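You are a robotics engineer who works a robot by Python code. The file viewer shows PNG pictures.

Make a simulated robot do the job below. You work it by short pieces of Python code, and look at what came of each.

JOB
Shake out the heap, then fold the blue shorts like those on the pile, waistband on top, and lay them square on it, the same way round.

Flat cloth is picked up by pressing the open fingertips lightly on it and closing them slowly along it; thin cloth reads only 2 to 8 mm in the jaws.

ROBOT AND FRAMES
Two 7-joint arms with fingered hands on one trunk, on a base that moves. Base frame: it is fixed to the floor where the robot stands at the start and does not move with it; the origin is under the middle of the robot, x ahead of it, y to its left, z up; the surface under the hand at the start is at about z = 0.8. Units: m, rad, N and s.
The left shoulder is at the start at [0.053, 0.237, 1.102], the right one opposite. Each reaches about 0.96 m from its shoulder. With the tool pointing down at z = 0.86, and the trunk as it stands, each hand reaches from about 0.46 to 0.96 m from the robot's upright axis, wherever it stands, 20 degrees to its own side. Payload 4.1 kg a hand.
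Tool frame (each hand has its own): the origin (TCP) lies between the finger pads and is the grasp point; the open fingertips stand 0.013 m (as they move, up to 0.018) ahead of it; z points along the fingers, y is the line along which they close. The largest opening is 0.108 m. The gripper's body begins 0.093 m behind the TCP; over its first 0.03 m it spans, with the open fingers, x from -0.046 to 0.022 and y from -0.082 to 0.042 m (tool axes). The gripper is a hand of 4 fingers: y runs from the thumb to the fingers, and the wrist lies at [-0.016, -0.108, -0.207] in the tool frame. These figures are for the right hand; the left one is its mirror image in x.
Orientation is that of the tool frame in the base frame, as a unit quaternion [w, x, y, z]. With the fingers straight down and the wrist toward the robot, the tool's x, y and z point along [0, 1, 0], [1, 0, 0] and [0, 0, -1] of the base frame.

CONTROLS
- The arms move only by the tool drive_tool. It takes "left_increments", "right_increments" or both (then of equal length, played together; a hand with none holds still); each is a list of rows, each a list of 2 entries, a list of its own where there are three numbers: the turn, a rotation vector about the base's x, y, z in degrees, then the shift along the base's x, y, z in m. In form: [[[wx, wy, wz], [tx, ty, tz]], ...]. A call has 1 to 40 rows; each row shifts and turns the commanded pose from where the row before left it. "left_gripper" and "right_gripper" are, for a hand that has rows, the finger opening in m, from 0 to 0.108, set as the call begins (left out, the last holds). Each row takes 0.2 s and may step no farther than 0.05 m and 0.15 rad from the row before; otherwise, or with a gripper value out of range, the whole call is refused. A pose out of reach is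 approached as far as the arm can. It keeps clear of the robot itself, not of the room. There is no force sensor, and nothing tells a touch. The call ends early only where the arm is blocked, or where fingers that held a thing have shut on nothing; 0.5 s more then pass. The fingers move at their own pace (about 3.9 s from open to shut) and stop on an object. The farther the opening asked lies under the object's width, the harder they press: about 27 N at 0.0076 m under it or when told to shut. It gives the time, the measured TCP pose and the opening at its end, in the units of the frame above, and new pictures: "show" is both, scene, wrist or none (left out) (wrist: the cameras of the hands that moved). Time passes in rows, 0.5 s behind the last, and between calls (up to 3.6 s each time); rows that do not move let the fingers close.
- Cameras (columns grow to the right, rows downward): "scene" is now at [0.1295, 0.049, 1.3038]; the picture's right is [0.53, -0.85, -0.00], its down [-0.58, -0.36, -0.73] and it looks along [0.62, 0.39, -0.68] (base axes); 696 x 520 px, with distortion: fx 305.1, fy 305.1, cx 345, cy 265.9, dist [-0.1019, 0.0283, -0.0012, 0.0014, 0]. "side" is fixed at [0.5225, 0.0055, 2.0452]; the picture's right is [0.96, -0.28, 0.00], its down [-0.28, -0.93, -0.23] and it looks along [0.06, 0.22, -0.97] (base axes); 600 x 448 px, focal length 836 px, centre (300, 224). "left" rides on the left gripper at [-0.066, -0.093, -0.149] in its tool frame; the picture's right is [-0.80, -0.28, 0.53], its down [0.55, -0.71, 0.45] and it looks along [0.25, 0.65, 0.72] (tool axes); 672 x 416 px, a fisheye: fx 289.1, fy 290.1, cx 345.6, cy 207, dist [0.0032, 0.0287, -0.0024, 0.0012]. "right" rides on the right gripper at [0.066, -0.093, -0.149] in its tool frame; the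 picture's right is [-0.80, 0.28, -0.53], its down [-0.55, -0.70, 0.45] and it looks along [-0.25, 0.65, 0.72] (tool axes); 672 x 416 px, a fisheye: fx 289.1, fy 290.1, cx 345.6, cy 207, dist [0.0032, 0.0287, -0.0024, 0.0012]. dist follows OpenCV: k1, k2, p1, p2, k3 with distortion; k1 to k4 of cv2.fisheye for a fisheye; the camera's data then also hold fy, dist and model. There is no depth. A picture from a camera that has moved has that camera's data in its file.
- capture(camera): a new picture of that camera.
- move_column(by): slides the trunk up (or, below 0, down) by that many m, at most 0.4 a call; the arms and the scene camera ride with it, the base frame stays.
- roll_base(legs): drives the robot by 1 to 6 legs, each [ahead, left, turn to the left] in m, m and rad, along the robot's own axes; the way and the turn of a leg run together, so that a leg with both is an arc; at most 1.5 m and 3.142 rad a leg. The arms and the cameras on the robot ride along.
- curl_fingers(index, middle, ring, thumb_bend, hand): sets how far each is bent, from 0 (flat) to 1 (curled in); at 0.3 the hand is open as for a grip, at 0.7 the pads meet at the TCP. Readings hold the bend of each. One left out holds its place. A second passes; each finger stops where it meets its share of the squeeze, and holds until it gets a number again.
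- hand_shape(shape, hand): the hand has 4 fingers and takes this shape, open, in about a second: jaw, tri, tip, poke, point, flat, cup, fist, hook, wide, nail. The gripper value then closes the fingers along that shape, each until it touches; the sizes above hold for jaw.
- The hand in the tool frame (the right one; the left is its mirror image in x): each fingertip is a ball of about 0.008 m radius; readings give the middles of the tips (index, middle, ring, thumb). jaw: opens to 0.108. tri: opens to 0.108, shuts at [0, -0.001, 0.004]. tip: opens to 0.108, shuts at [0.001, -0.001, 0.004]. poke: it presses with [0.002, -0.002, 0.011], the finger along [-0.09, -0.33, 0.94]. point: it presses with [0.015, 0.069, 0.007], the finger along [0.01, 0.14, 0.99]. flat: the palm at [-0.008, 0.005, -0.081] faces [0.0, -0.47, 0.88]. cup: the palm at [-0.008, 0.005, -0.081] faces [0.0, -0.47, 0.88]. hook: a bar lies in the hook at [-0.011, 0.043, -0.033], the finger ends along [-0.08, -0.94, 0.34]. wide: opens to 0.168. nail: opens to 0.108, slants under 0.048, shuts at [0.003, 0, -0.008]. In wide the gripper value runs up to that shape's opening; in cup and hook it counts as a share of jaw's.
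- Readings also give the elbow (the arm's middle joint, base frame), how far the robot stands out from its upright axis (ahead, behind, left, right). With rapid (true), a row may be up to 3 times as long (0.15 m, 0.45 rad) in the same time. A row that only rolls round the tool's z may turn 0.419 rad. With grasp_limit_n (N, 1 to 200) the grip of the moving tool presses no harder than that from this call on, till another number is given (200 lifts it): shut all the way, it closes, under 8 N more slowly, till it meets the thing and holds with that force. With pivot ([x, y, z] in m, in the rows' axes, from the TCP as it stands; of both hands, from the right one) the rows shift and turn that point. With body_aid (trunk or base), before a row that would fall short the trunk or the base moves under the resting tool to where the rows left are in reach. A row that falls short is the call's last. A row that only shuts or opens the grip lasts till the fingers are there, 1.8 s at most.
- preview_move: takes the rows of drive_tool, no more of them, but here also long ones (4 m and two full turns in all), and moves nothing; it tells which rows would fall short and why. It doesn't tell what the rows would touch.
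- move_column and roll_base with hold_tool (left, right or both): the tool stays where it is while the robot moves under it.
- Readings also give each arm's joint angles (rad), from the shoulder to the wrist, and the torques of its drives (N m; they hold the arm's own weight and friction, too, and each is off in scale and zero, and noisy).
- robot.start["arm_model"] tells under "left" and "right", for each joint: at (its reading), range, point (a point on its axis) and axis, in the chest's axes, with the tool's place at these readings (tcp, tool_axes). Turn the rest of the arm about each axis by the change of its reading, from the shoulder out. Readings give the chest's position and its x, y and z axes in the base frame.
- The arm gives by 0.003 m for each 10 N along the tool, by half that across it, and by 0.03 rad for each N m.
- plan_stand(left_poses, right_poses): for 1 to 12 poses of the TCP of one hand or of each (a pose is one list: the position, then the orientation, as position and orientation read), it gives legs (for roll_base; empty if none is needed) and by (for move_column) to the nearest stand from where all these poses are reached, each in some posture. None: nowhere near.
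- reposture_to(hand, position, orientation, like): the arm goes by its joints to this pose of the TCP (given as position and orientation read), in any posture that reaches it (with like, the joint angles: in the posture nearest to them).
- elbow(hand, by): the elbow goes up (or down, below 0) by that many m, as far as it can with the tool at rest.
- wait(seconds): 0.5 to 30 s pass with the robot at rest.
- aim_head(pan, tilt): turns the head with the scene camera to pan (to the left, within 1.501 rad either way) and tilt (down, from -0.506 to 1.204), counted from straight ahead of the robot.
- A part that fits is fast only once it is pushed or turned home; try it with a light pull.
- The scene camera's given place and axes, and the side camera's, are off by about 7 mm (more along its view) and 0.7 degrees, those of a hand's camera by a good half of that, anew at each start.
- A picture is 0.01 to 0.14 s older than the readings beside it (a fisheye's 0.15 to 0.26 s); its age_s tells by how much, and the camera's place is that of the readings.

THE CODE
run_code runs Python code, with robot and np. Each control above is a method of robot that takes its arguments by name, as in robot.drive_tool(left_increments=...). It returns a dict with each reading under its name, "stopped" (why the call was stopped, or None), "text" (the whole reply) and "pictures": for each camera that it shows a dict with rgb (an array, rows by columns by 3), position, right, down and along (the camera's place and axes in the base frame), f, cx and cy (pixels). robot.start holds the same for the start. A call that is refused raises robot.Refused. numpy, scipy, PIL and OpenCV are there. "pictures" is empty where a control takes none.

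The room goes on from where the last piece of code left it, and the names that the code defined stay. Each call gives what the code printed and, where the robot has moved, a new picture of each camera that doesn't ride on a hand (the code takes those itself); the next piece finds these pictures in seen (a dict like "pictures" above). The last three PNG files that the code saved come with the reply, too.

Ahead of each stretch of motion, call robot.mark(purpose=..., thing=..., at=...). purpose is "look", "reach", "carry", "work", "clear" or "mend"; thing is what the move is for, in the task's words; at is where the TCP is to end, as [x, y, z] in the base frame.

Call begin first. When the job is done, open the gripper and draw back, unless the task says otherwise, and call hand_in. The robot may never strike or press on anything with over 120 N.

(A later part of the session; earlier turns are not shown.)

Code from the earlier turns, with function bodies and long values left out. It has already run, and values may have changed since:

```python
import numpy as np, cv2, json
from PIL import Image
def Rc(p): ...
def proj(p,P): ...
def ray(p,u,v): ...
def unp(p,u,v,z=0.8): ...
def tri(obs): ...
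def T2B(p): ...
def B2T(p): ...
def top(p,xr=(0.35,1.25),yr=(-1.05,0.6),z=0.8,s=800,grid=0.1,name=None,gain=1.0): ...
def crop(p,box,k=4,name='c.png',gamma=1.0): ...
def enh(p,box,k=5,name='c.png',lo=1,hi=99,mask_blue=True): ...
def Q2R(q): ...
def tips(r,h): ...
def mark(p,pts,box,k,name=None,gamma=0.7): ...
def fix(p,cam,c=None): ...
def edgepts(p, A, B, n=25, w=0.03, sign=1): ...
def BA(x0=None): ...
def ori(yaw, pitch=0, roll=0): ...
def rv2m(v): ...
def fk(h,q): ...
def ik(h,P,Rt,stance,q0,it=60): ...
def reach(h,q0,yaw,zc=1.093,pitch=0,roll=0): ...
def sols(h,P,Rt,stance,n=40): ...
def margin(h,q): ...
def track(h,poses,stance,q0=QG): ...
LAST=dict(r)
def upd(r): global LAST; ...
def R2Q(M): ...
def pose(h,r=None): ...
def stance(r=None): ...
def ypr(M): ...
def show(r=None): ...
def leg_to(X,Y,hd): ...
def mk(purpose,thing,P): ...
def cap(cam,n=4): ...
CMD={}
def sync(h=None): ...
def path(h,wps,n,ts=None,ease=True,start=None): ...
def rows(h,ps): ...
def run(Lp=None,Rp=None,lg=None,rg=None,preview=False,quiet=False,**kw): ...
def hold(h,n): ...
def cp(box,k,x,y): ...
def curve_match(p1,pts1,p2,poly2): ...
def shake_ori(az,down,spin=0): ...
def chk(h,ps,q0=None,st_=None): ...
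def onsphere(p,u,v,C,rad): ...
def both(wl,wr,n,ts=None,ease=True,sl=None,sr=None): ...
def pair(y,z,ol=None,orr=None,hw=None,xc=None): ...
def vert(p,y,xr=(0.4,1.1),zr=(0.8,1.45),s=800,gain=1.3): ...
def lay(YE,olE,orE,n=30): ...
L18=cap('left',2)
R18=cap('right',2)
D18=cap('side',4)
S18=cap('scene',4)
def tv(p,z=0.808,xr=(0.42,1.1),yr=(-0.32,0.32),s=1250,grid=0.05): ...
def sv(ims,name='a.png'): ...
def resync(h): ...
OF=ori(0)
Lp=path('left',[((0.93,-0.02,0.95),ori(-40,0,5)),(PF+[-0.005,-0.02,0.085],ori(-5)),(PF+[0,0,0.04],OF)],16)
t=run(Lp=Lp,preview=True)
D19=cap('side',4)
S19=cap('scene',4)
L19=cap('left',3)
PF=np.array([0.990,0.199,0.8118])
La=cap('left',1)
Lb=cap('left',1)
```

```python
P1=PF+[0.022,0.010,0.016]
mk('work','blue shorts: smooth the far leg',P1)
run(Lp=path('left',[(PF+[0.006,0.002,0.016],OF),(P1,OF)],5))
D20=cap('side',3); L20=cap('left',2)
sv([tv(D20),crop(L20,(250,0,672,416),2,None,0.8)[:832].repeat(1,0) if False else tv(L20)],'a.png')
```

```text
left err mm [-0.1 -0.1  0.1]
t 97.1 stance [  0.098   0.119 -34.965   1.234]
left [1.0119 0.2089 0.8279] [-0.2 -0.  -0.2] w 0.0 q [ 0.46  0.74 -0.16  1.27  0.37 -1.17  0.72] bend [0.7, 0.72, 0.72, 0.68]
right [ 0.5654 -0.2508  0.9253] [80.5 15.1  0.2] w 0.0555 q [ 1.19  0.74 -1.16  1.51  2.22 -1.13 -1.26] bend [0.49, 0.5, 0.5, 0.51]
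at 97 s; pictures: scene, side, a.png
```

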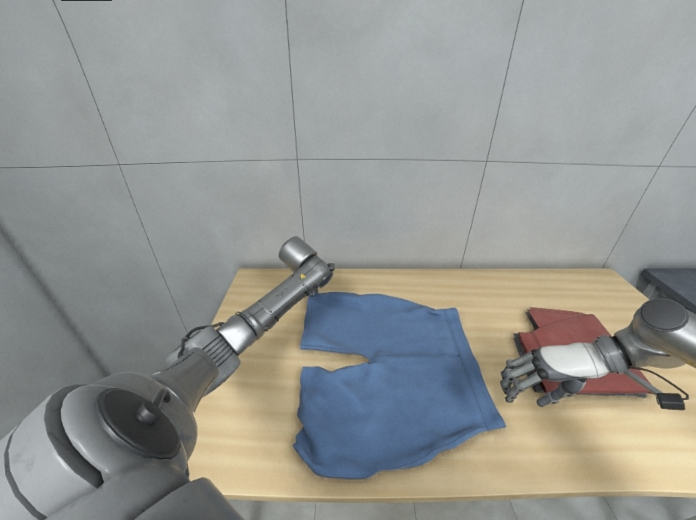

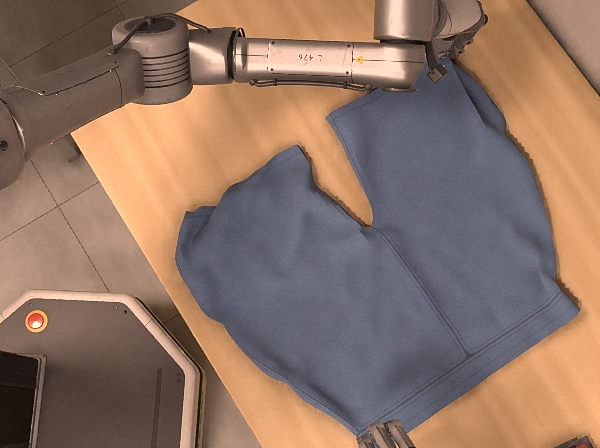

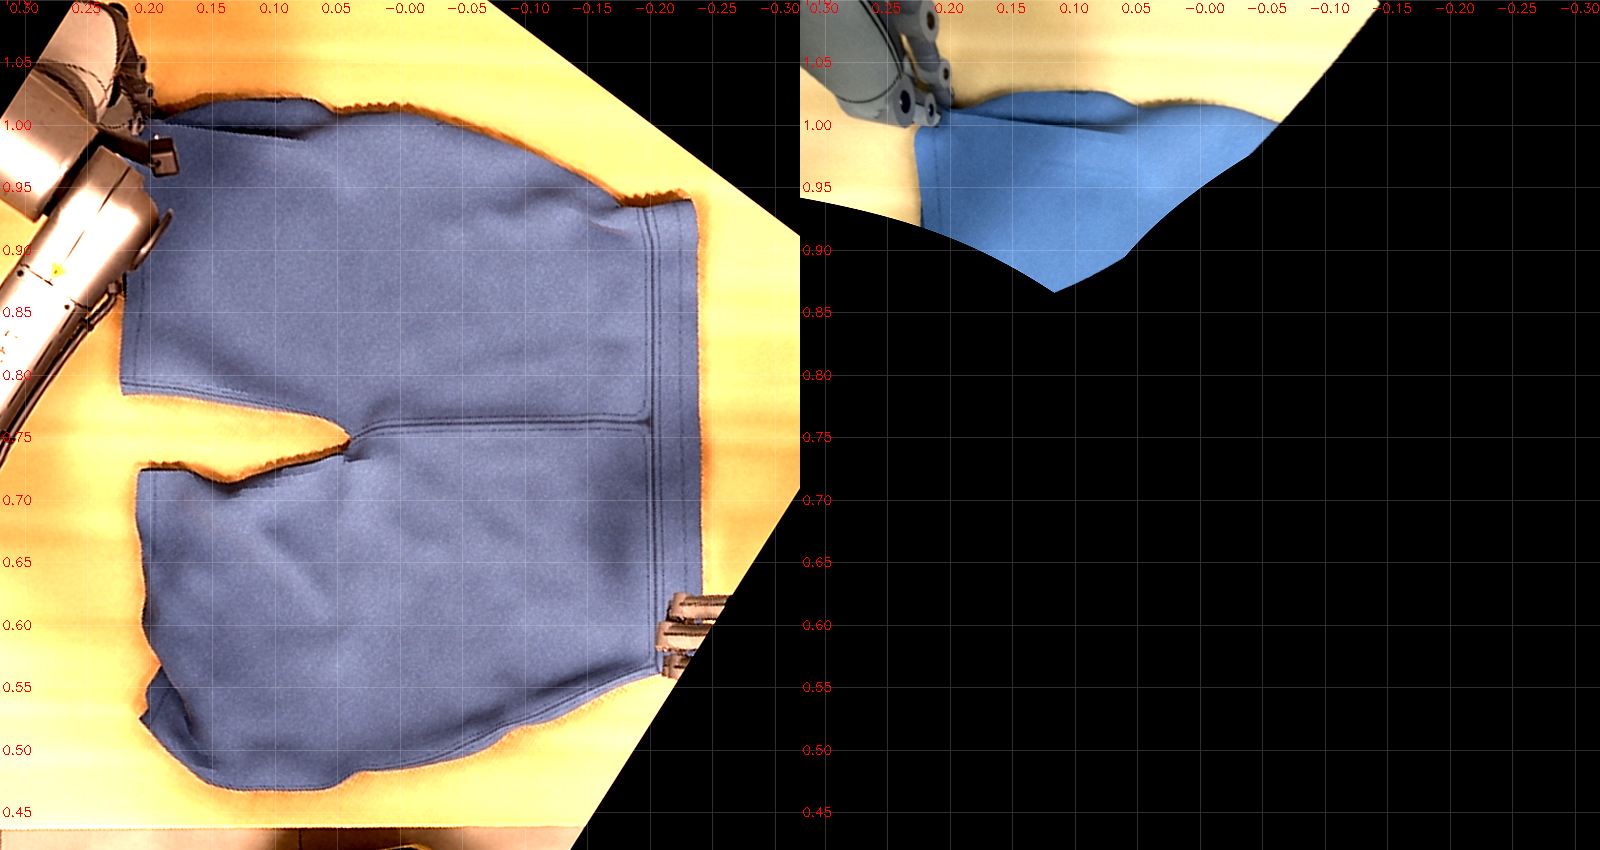

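```python
mk('clear','blue shorts',(0.74,0.2,0.95))
pl_,ml_=CMD['left']
Lp=hold('left',4)+path('left',[(pl_+[0.008,0,0.03],ml_),(pl_+[-0.03,0,0.09],ml_),((0.72,0.2,0.96),ori(-5))],12,ts=[0.25,0.45,1])
Rp=path('right',[((0.58,-0.215,0.93),ori(8))],16)
t=run(Lp=Lp,Rp=Rp,preview=True)
if 'every row is in reach' in t:
    run(Lp=Lp,Rp=Rp,lg=0.046,rg=0.046)
    mk('reach','blue shorts, near corners',(0.52,0.19,0.815))
    r=upd(robot.roll_base(legs=[leg_to(0.04,-0.02,0)],hold_tool='both')); sync(); show()
    robot.aim_head(pan=0.0,tilt=0.82)
D21=cap('side',4); S21=cap('scene',4); L21=cap('left',3); R21=cap('right',3)
sv([tv(D21),tv(S21)],'a.png')
Image.fromarray(np.vstack([L21['rgb'],R21['rgb']])).resize((1008,1248),Image.LANCZOS).save('b.png')
```

```text
left_increments max step 0.048 max turn 0.017 n 16
right_increments max step 0.003 max turn 0.102 n 16
every row is in reach
left err mm [-0.1 -0.3  0.2]
right err mm [-0.2 -0.6  0.6]
t 101.6 stance [  0.098   0.119 -34.965   1.234]
left [0.7199 0.1997 0.9602] [-5.3 -0.1 -0.1] w 0.0465 q [ 0.04  0.78 -0.04  2.48  0.36 -1.9   0.99] bend [0.53, 0.53, 0.53, 0.52]
right [ 0.5798 -0.2156  0.9306] [8.2 0.1 0.1] w 0.0465 q [ 1.23  0.79 -1.47  2.07  0.72 -0.95  1.04] bend [0.53, 0.53, 0.53, 0.52]
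t 107.0 stance [ 0.042 -0.016  0.1    1.234]
left [0.7199 0.2016 0.9608] [-5.  -0.2  0.1] w 0.0465 q [ 0.64  0.59 -0.47  1.93  0.49 -1.61  0.68] bend [0.53, 0.53, 0.53, 0.52]
right [ 0.5793 -0.2137  0.9306] [ 8.3 -0.1  0.1] w 0.0465 q [ 0.98  1.19 -1.4   2.4   0.48 -1.23  1.51] bend [0.53, 0.53, 0.53, 0.52]
at 108 s; pictures: scene, side, a.png, b.png
```

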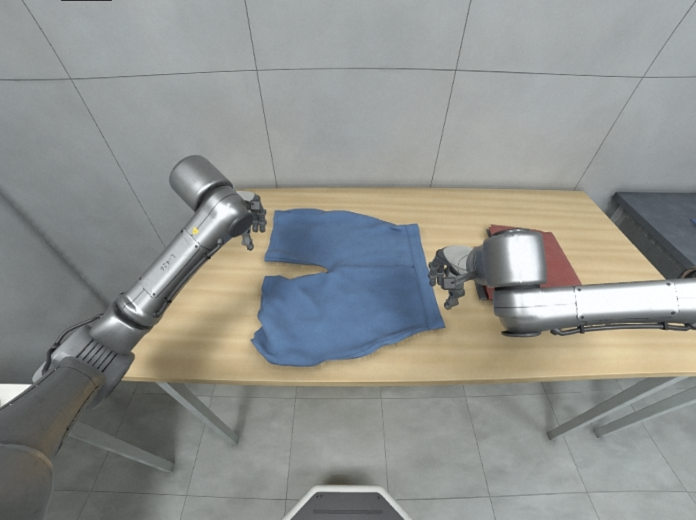

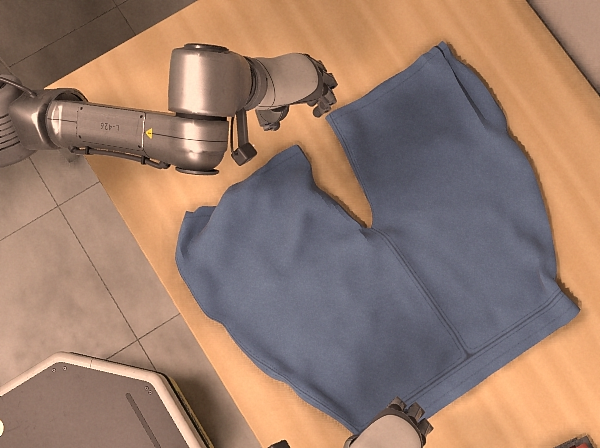

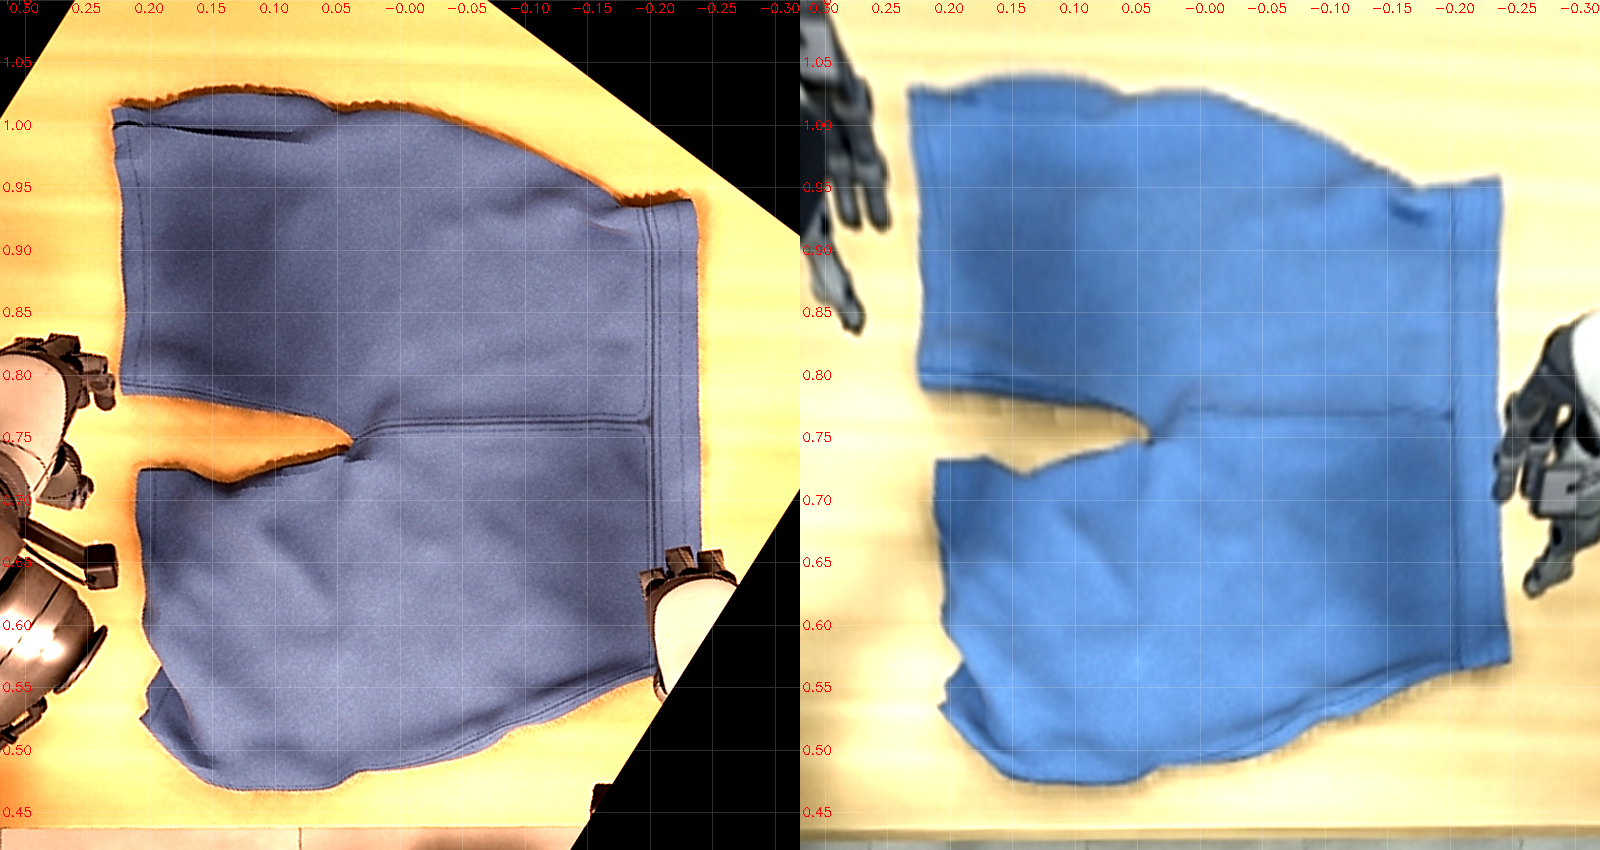

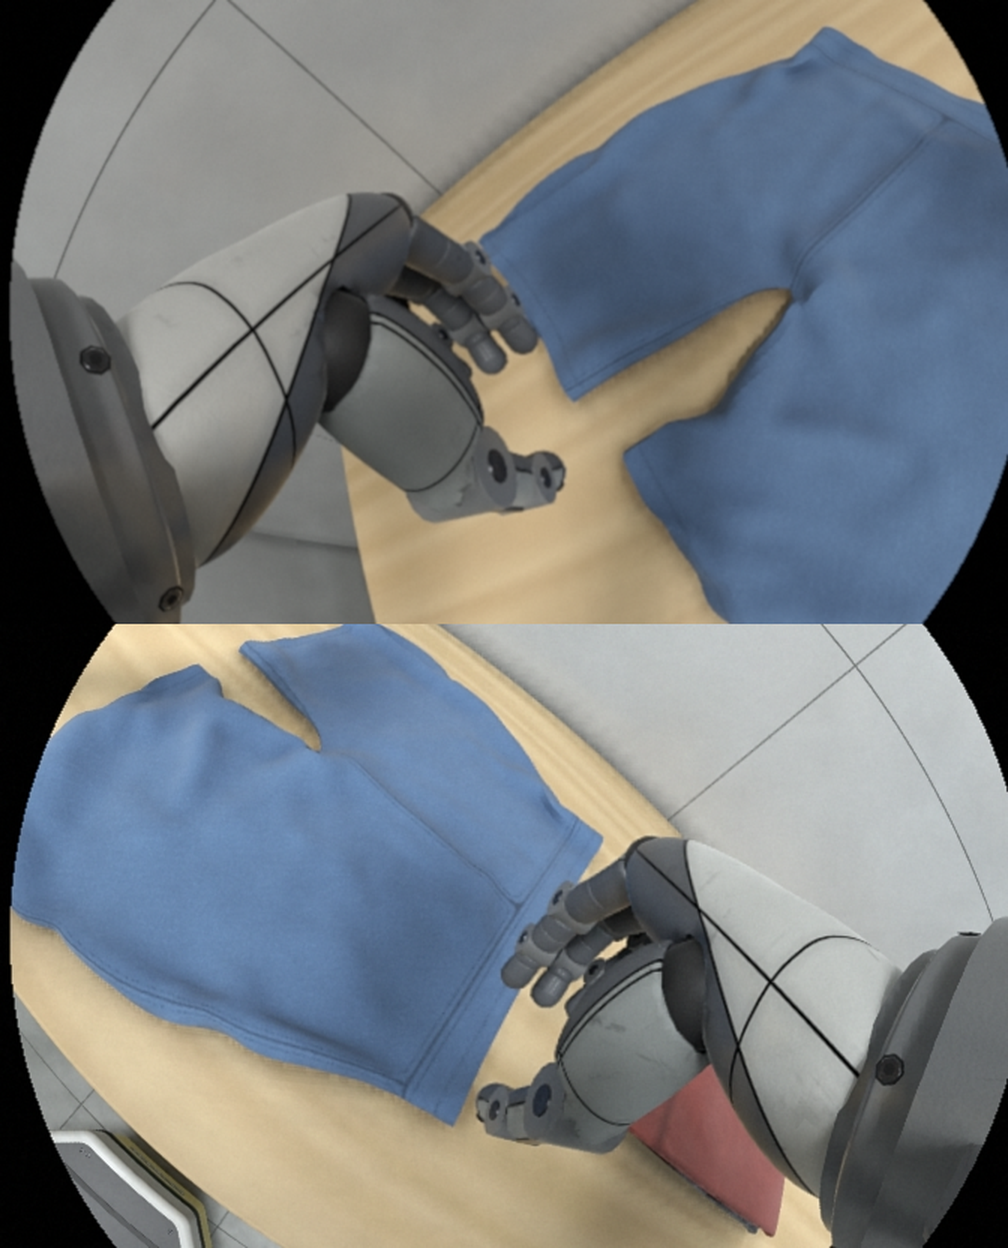

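```python
print(B2T(unp(R21,302.5,333.5,0.81)),B2T(unp(R21,271,311,0.81)))
PW=np.array([0.578,-0.212,0.812]); OW=ori(0)
PH=np.array([0.525,0.19,0.812]); OH=ori(-20)
Lp=path('left',[(PH+[0.02,0.02,0.10],ori(-15)),(PH+[0,0.02,0.07],OH)],8); Rp=path('right',[(PW+[0,0,0.04],OW)],8)
t=run(Lp=Lp,Rp=Rp,preview=True)
if 'every row is in reach' in t: run(Lp=Lp,Rp=Rp)
L22=cap('left',4); R22=cap('right',3); S22=cap('scene',4)
sv([enh(L22,(300,180,540,416),4,None),enh(D21,(165,180,260,298),8,None)],'a.png')
sv([enh(R22,(200,180,440,416),4,None),enh(S21,(240,300,335,418),8,None)],'b.png')
```

```text
[ 0.56711791 -0.24843977  0.81      ] [ 0.56703587 -0.20892128  0.81      ]
left_increments max step 0.034 max turn 0.051 n 8
right_increments max step 0.012 max turn 0.023 n 8
every row is in reach
left err mm [ 0.6  1.6 -0.6]
right err mm [0.1 1.4 0.2]
t 111.0 stance [ 0.042 -0.016  0.1    1.234]
left [0.5256 0.2116 0.8814] [-19.8  -0.2   0.1] w 0.0465 q [ 0.14  0.72 -0.48  2.42  0.44 -1.48  0.56] bend [0.53, 0.53, 0.53, 0.52]
right [ 0.5781 -0.2106  0.8522] [-0.2 -0.1 -0.1] w 0.0465 q [ 0.85  1.05 -1.45  2.27  0.29 -1.3   1.66] bend [0.53, 0.53, 0.53, 0.52]
at 111 s; pictures: scene, side, a.png, b.png
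```

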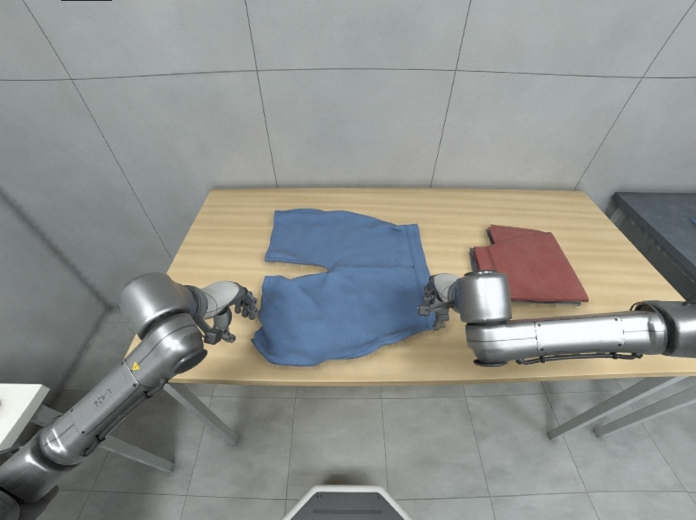

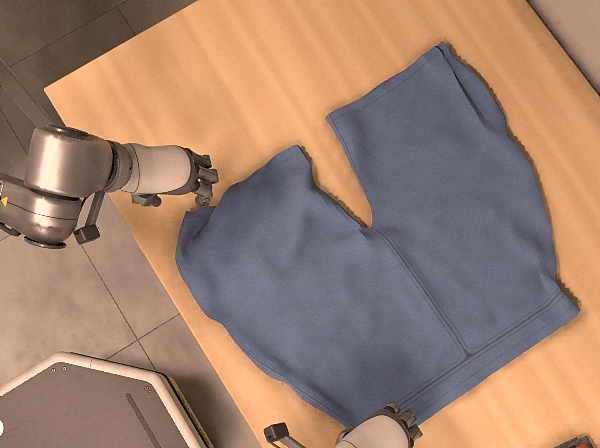

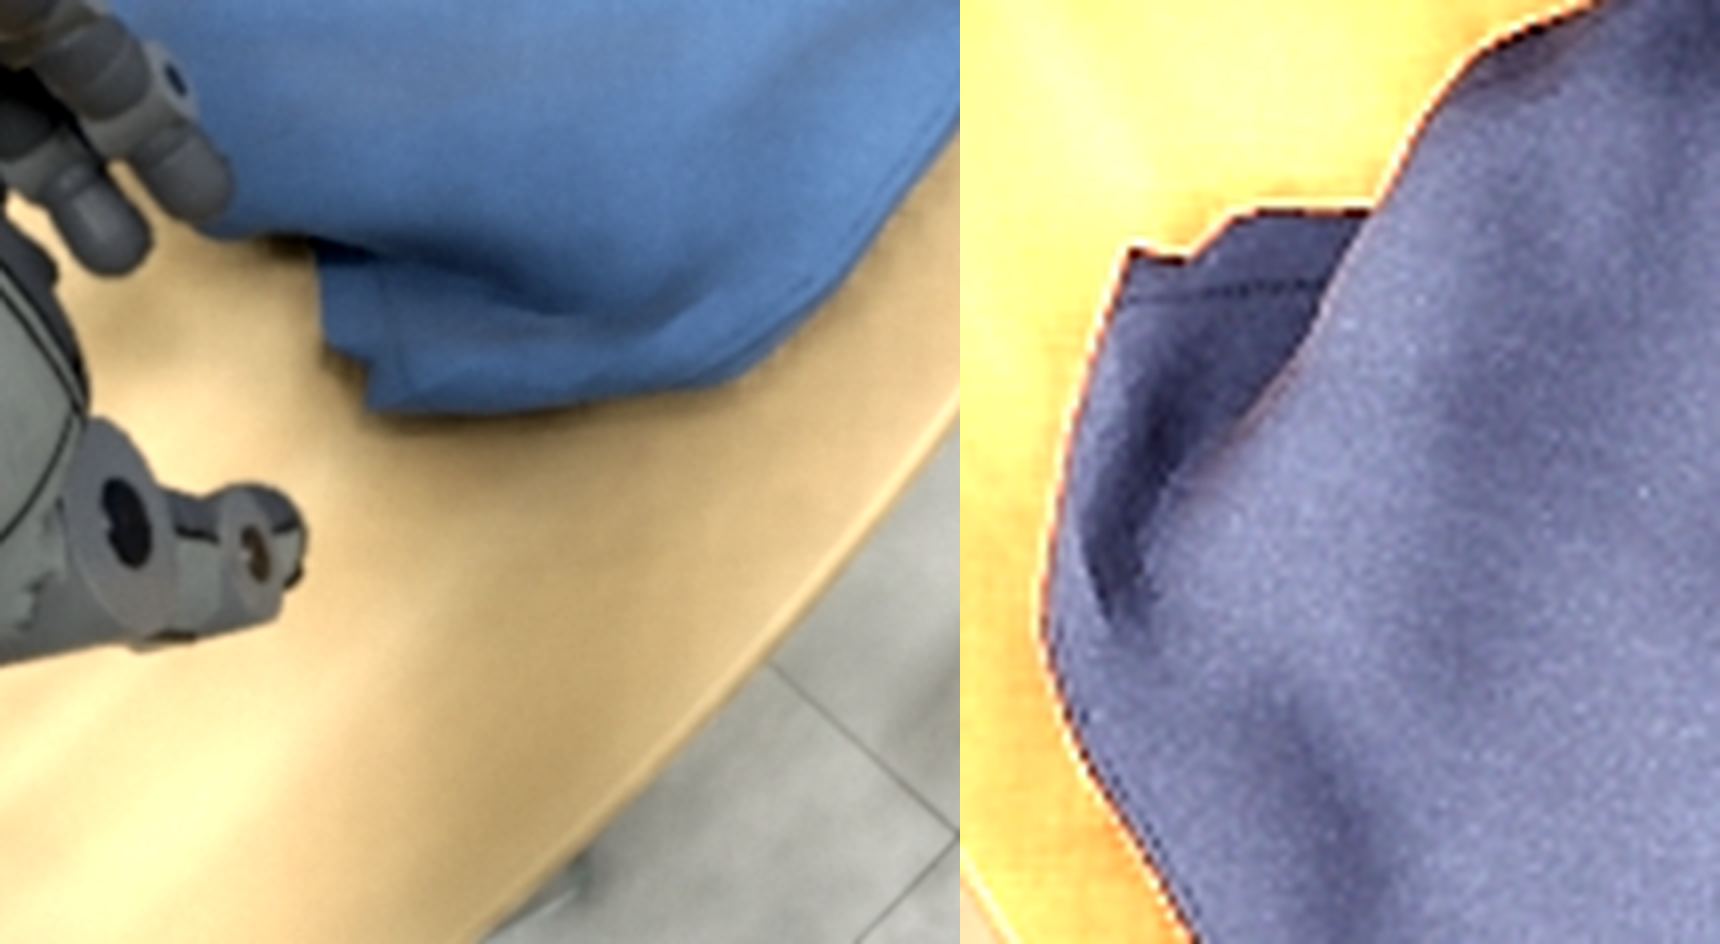

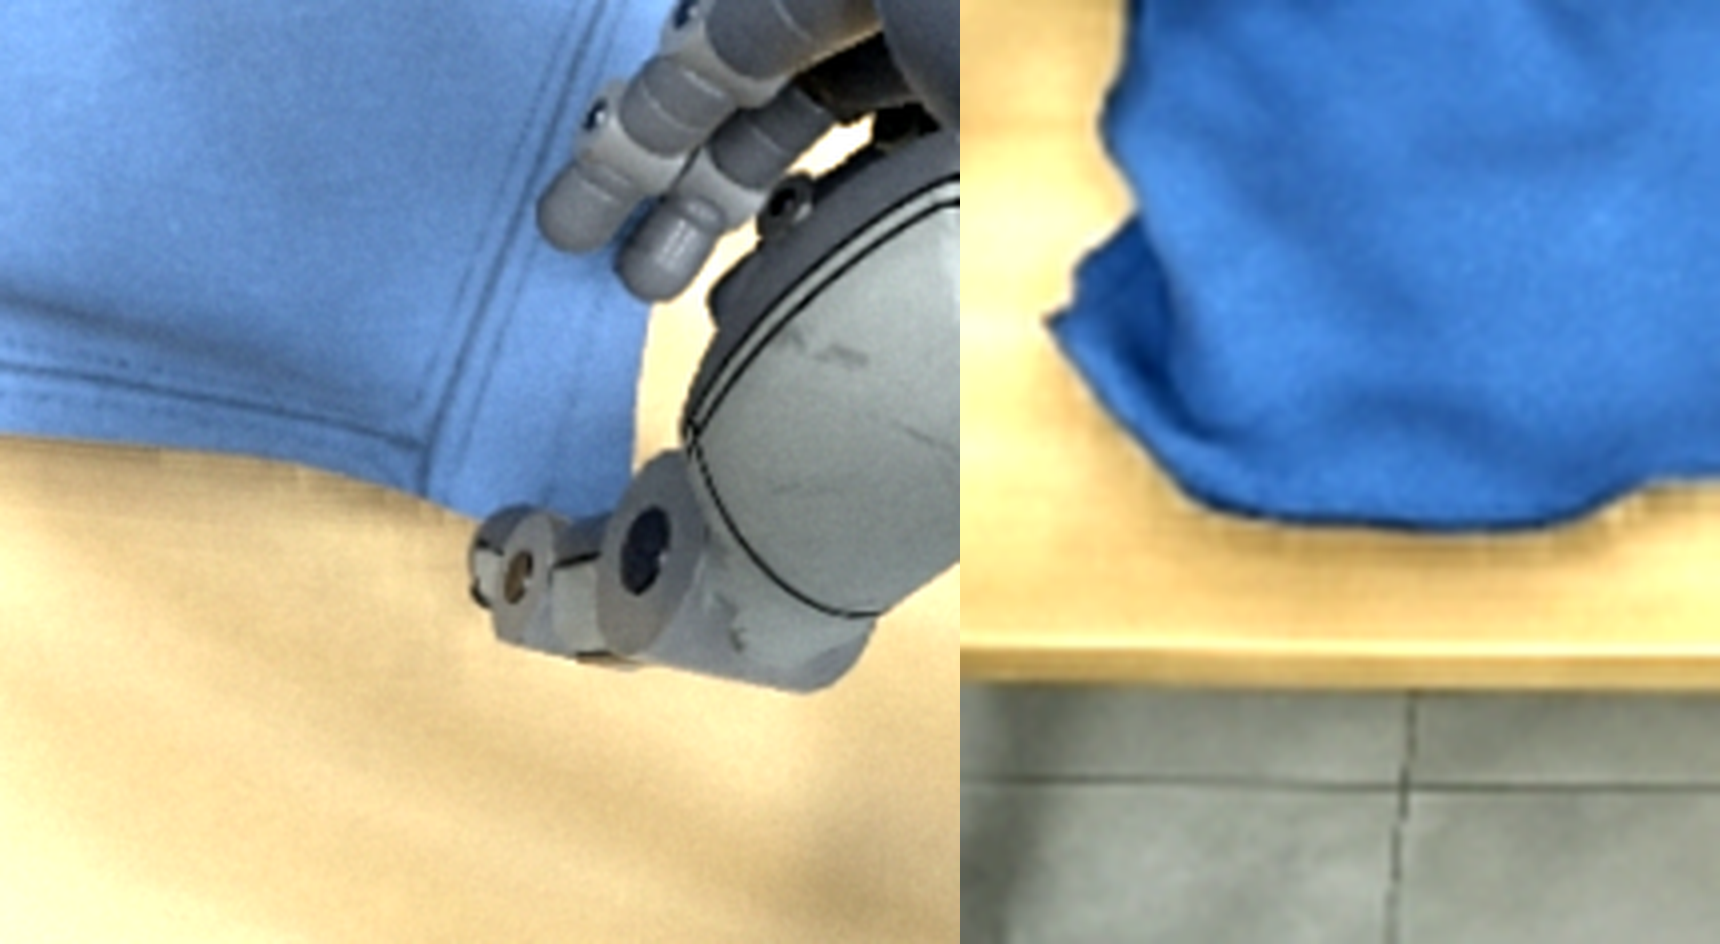

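```python
bL=(300,180); bD=(165,180); bS=(240,300)
print('corner',B2T(tri([(L22,*cp(bL,4,368,408)),(D21,*cp(bD,8,1130-960,248)),(S21,*cp(bS,8,1045-960,320))])[0]))
print('corner L,D',[B2T(x) if i==0 else x for i,x in enumerate(tri([(L22,*cp(bL,4,368,408)),(D21,*cp(bD,8,1130-960,248))]))])
print('hem2',[B2T(x) if i==0 else x for i,x in enumerate(tri([(L22,*cp(bL,4,325,340)),(D21,*cp(bD,8,1235-960,215))]))])
print('hem3',[B2T(x) if i==0 else x for i,x in enumerate(tri([(L22,*cp(bL,4,318,255)),(D21,*cp(bD,8,1375-960,210))]))])
print('seam'); curve_match(L22,[cp(bL,4,*a) for a in[(420,413),(490,412),(570,402),(660,392),(735,378)]],D21,[cp(bD,8,a-960,b) for a,b in[(1130,248),(1095,350),(1062,470),(1040,630),(1075,750)]])
print('pleat'); curve_match(L22,[cp(bL,4,*a) for a in[(260,238),(330,240),(400,258),(470,285),(540,312)]],D21,[cp(bD,8,a-960,b) for a,b in[(1480,55),(1420,130),(1375,210),(1300,350),(1240,430),(1170,510),(1140,600)]])
sv([tv(D21,0.815,(0.44,0.64),(0.08,0.28),4000,0.02),tv(L22,0.815,(0.44,0.64),(0.08,0.28),4000,0.02)])
for uv in((200+430/4,180+497/4),(200+640/4,180+440/4),(200+650/4,180+310/4)): print(B2T(unp(R22,*uv,0.81)))
```

```text
corner [0.52519949 0.20500497 0.82354556]
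corner L,D [array([0.52492791, 0.20556746, 0.82326512]), [0.0009, 0.0009]]
hem2 [array([0.54502605, 0.20186333, 0.81962063]), [0.0012, 0.0012]]
hem3 [array([0.56814115, 0.190739  , 0.80891302]), [0.0005, 0.0005]]
seam
   [0.518 0.2   0.819] [0.0001, 0.0001]
   [0.508 0.191 0.817] [0.0004, 0.0004]
   [0.496 0.179 0.819] [0.0001, 0.0001]
   [0.484 0.167 0.815] [0.0002, 0.0002]
   [0.475 0.156 0.812] [0.0004, 0.0004]
pleat
   [0.582 0.197 0.812] [0.0002, 0.0002]
   [0.564 0.186 0.816] [0.0003, 0.0003]
   [0.551 0.18  0.81 ] [0.0002, 0.0002]
   [0.537 0.174 0.802] [0.0, 0.0]
   [0.522 0.169 0.799] [0.0001, 0.0001]
[ 0.56174383 -0.2100389   0.81      ]
[ 0.59522414 -0.24908588  0.81      ]
[ 0.62513241 -0.24205992  0.81      ]
at 111 s; pictures: a.png
```

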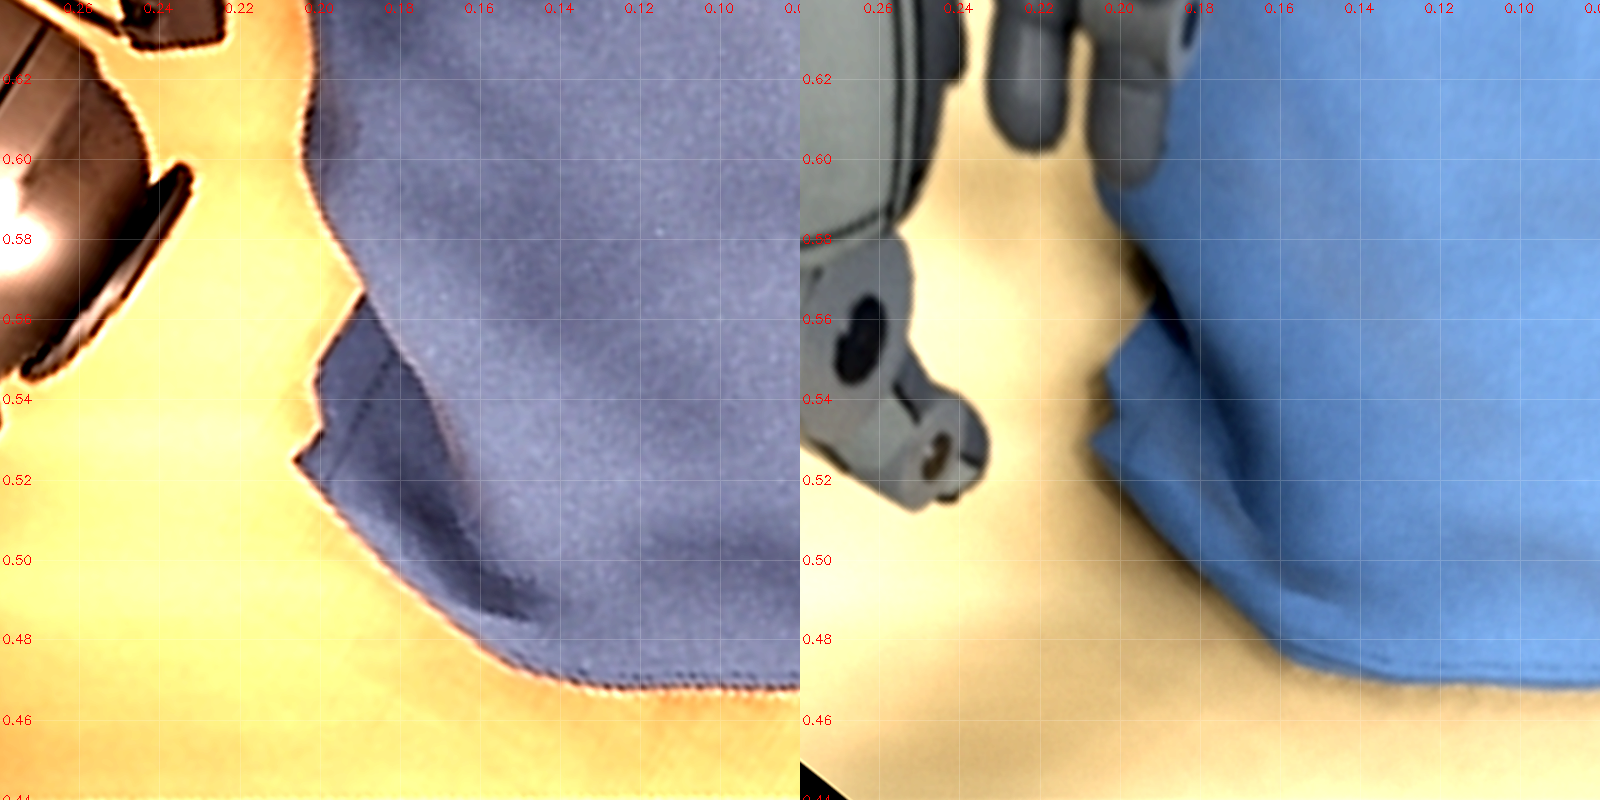

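```python
resync('left'); resync('right')
PH=np.array([0.514,0.187,0.813]); OH=ori(-5); PW=np.array([0.578,-0.216,0.8125])
mk('reach','blue shorts, near hem and waist corners',PH)
Lp=path('left',[(PH+[-0.004,0.004,0.025],OH),(PH,OH)],6); Rp=path('right',[(PW+[0,0,0.015],OW),(PW,OW)],6)
t=run(Lp=Lp,Rp=Rp,preview=True)
if 'every row is in reach' in t: run(Lp=Lp,Rp=Rp,lg=0.034)
La=cap('left',1); Ra=cap('right',1)
sv([crop(La,(270,170,470,390),4,None,0.8),crop(Ra,(220,170,420,390),4,None,0.8)])
```

```text
left_increments max step 0.016 max turn 0.072 n 6
right_increments max step 0.008 max turn 0.0 n 6
every row is in reach
left err mm [-0.8 -0.4  1. ]
right err mm [0.4 0.3 2.9]
t 112.7 stance [ 0.042 -0.016  0.1    1.234]
left [0.5132 0.1866 0.814 ] [-5.1  0.1 -0.1] w 0.0336 q [ 0.04  0.55 -0.62  2.3   0.05 -1.47  0.74] bend [0.58, 0.58, 0.57, 0.57]
right [ 0.5784 -0.2157  0.8154] [-0.2  0.3 -0. ] w 0.0468 q [ 0.78  1.02 -1.46  2.19  0.21 -1.24  1.66] bend [0.53, 0.53, 0.53, 0.52]
at 113 s; pictures: scene, side, a.png
```

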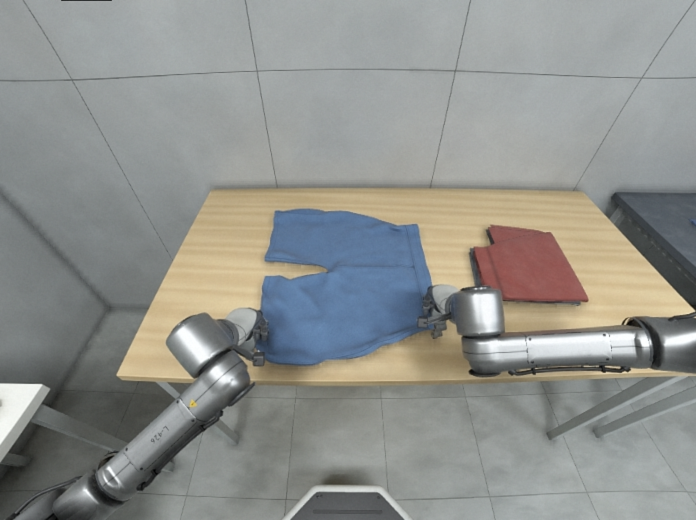

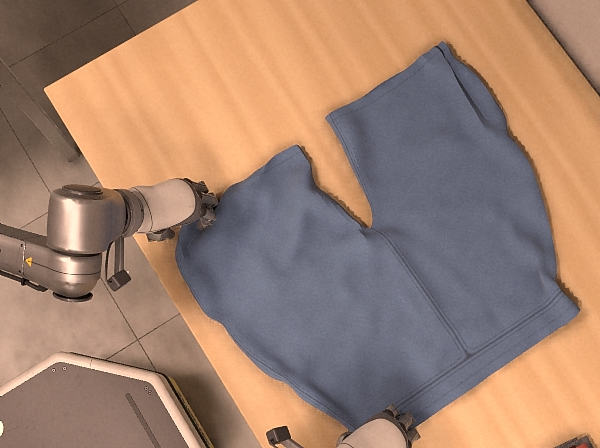

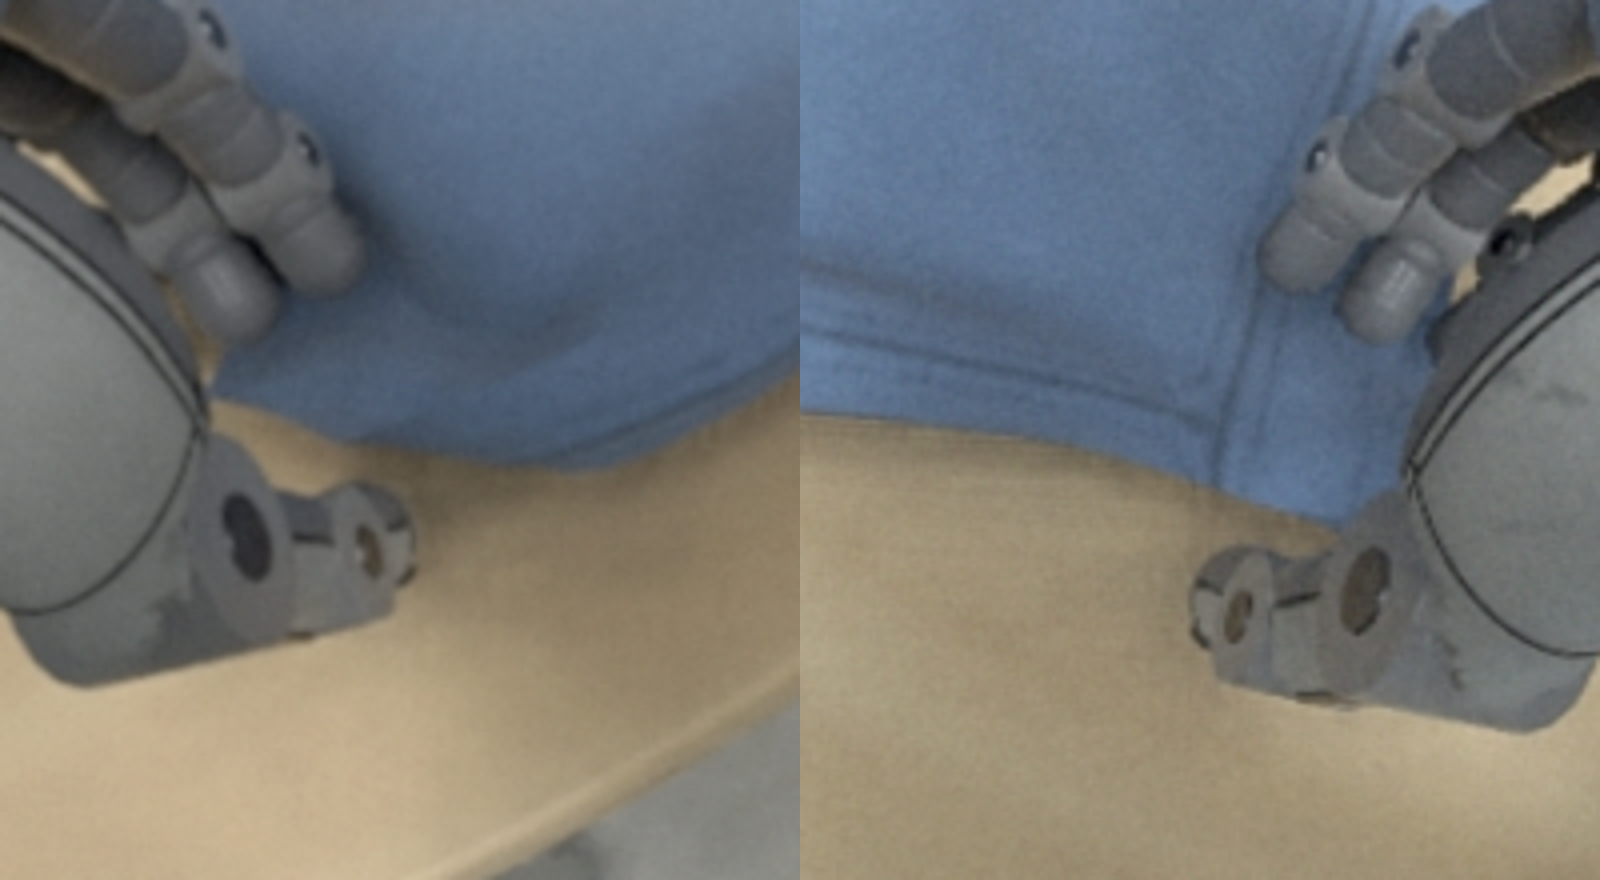

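```python
run(Lp=hold('left',7),Rp=hold('right',7),lg=0.0,rg=0.0,quiet=True); print(LAST['left_fingertips'],LAST['right_fingertips'],LAST['left_gripper_width'],LAST['right_gripper_width'])
mk('work','blue shorts: fold one leg over the other',(1.0,0.208,0.832))
Lp,Rp=both([(PH+[-0.015,0.002,0.02],ori(-3)),((0.478,0.19,0.865),ori(0))],[(PW+[0.0,0,0.014],OW),((0.58,-0.214,0.85),OW)],5,ts=[0.45,1])
t=run(Lp=Lp,Rp=Rp,preview=True)
if 'every row is in reach' in t: run(Lp=Lp,Rp=Rp)
La=cap('left',1); Ra=cap('right',1)
sv([crop(La,(270,100,672,416),2,None,0.8),crop(Ra,(20,100,422,416),2,None,0.8)])
```

```text
[[-0.0091, 0.0026, 0.005], [0.0101, 0.0025, 0.005], [0.0277, -0.0001, -0.0001], [0.0, -0.0111, 0.0039]] [[0.0095, 0.0047, 0.0052], [-0.0068, 0.0048, 0.0052], [-0.027, -0.0006, 0.0012], [0.0001, -0.0127, 0.0043]] 0.0 0.0
left_increments max step 0.016 max turn 0.023 n 5
right_increments max step 0.01 max turn 0.0 n 5
every row is in reach
left err mm [ 0.2 -0.3  0.3]
right err mm [ 0.5 -0.5 -0.1]
t 118.5 stance [ 0.042 -0.016  0.1    1.234]
left [0.4782 0.1897 0.8653] [-0.3  0.1 -0.2] w 0.0 q [ 0.03  0.53 -0.61  2.49  0.   -1.7   0.79] bend [0.69, 0.71, 0.72, 0.69]
right [ 0.5805 -0.2145  0.8499] [-0.3 -0.1 -0.1] w 0.0 q [ 0.84  1.06 -1.44  2.26  0.29 -1.29  1.65] bend [0.7, 0.7, 0.72, 0.69]
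at 119 s; pictures: scene, side, a.png
```

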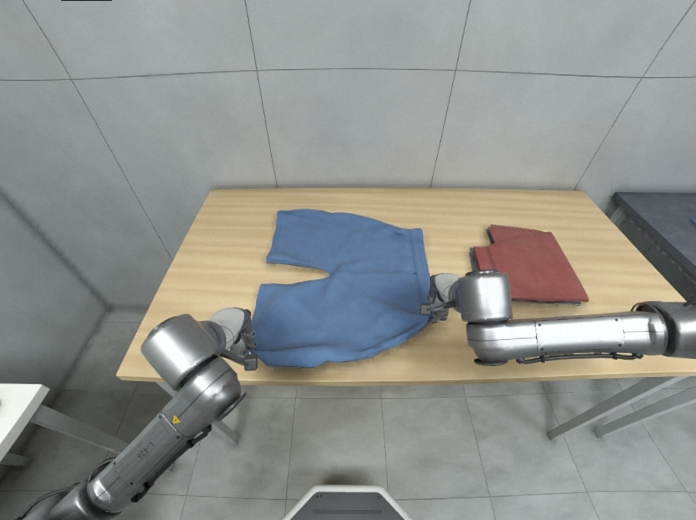

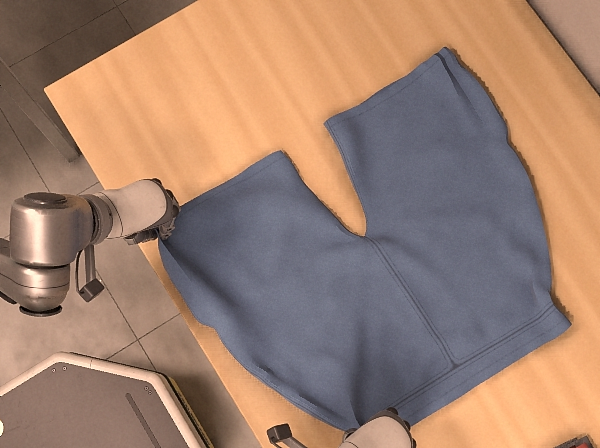

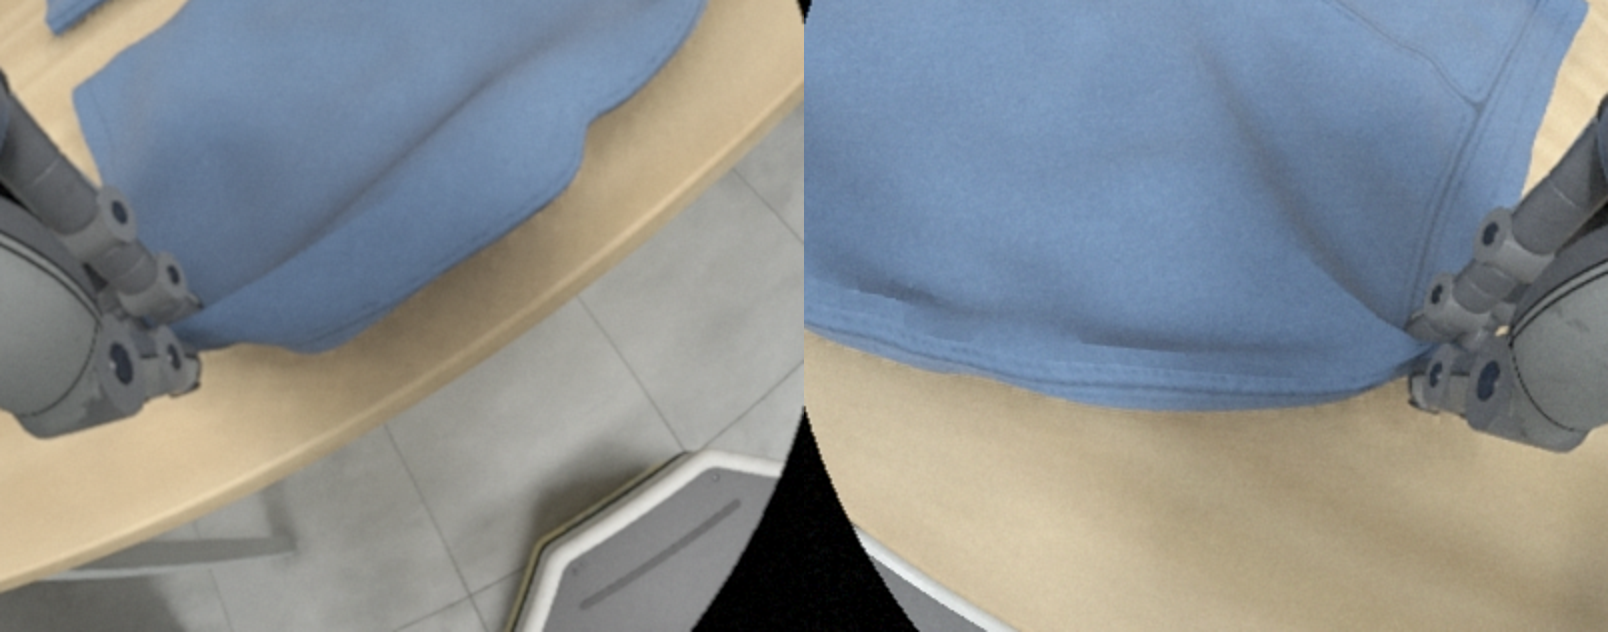

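```python
D23=cap('side',3); S23=cap('scene',3)
sv([tv(D23),tv(S23)])
```

```text
at 119 s; pictures: a.png
```

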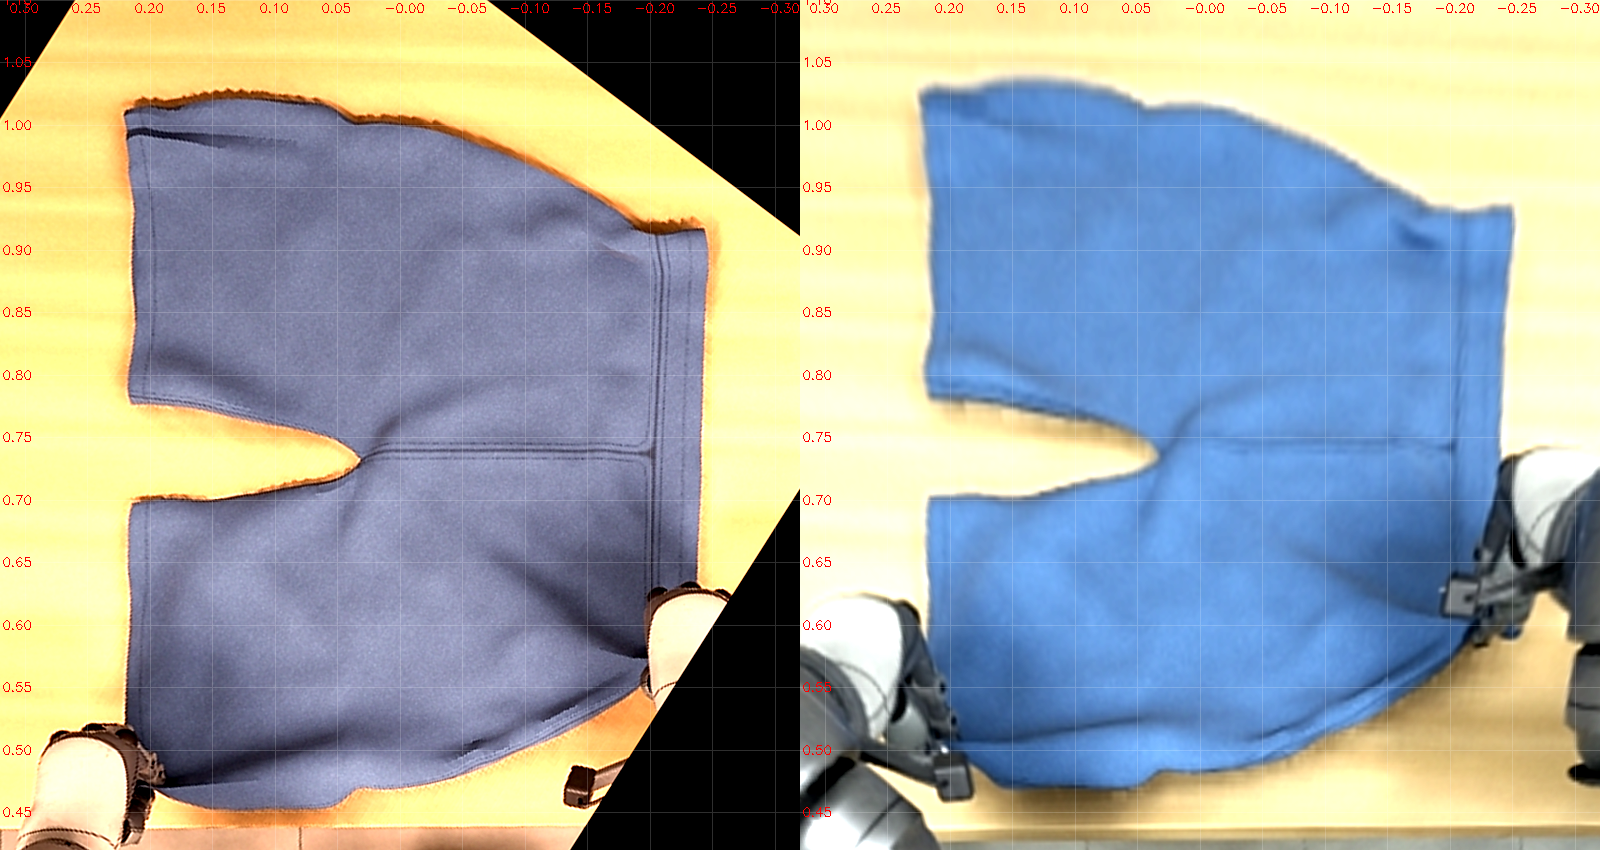

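```python
XCn=0.737; Z0=0.81
Lp,Rp=both([((XCn-0.185,0.191,Z0+0.16),ori(0,3)),((XCn-0.075,0.192,Z0+0.236),ori(0,0))],[((XCn-0.122,-0.214,Z0+0.09),ori(0,3)),((XCn-0.075,-0.214,Z0+0.13),ori(0,0))],9,ts=[0.5,1])
t=run(Lp=Lp,Rp=Rp,preview=True)
if 'every row is in reach' in t:
    run(Lp=Lp,Rp=Rp)
    r=upd(robot.roll_base(legs=[[0.15,0,0]])); sync(); show()
D24=cap('side',2); S24=cap('scene',2); L24=cap('left',1); R24=cap('right',1)
sv([tv(D24),tv(S24)]); Image.fromarray(np.vstack([L24['rgb'],R24['rgb']])).resize((1008,1248),Image.LANCZOS).save('b.png')
```

```text
left_increments max step 0.036 max turn 0.014 n 9
right_increments max step 0.017 max turn 0.014 n 9
every row is in reach
left err mm [-0.  -0.3  0.2]
right err mm [0.3 0.2 0.4]
t 121.4 stance [ 0.042 -0.016  0.1    1.233]
left [0.662  0.1917 1.0462] [-0.2 -0.1 -0.1] w 0.0 q [ 0.72  0.66 -0.45  2.19  0.59 -1.89  0.91] bend [0.69, 0.71, 0.72, 0.69]
right [ 0.6623 -0.2138  0.9404] [ 0.   0.2 -0.1] w 0.0 q [ 1.07  1.08 -1.35  2.17  0.6  -1.26  1.51] bend [0.7, 0.7, 0.72, 0.69]
t 123.7 stance [ 0.193 -0.017  0.1    1.233]
left [0.8098 0.1929 1.046 ] [-0.2 -0.  -0.2] w 0.0 q [ 0.72  0.66 -0.45  2.19  0.59 -1.89  0.91] bend [0.69, 0.71, 0.72, 0.69]
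right [ 0.8113 -0.2128  0.9406] [ 0.  -0.  -0.2] w 0.0 q [ 1.07  1.08 -1.35  2.17  0.61 -1.26  1.51] bend [0.7, 0.7, 0.72, 0.69]
at 125 s; pictures: scene, side, a.png, b.png
```

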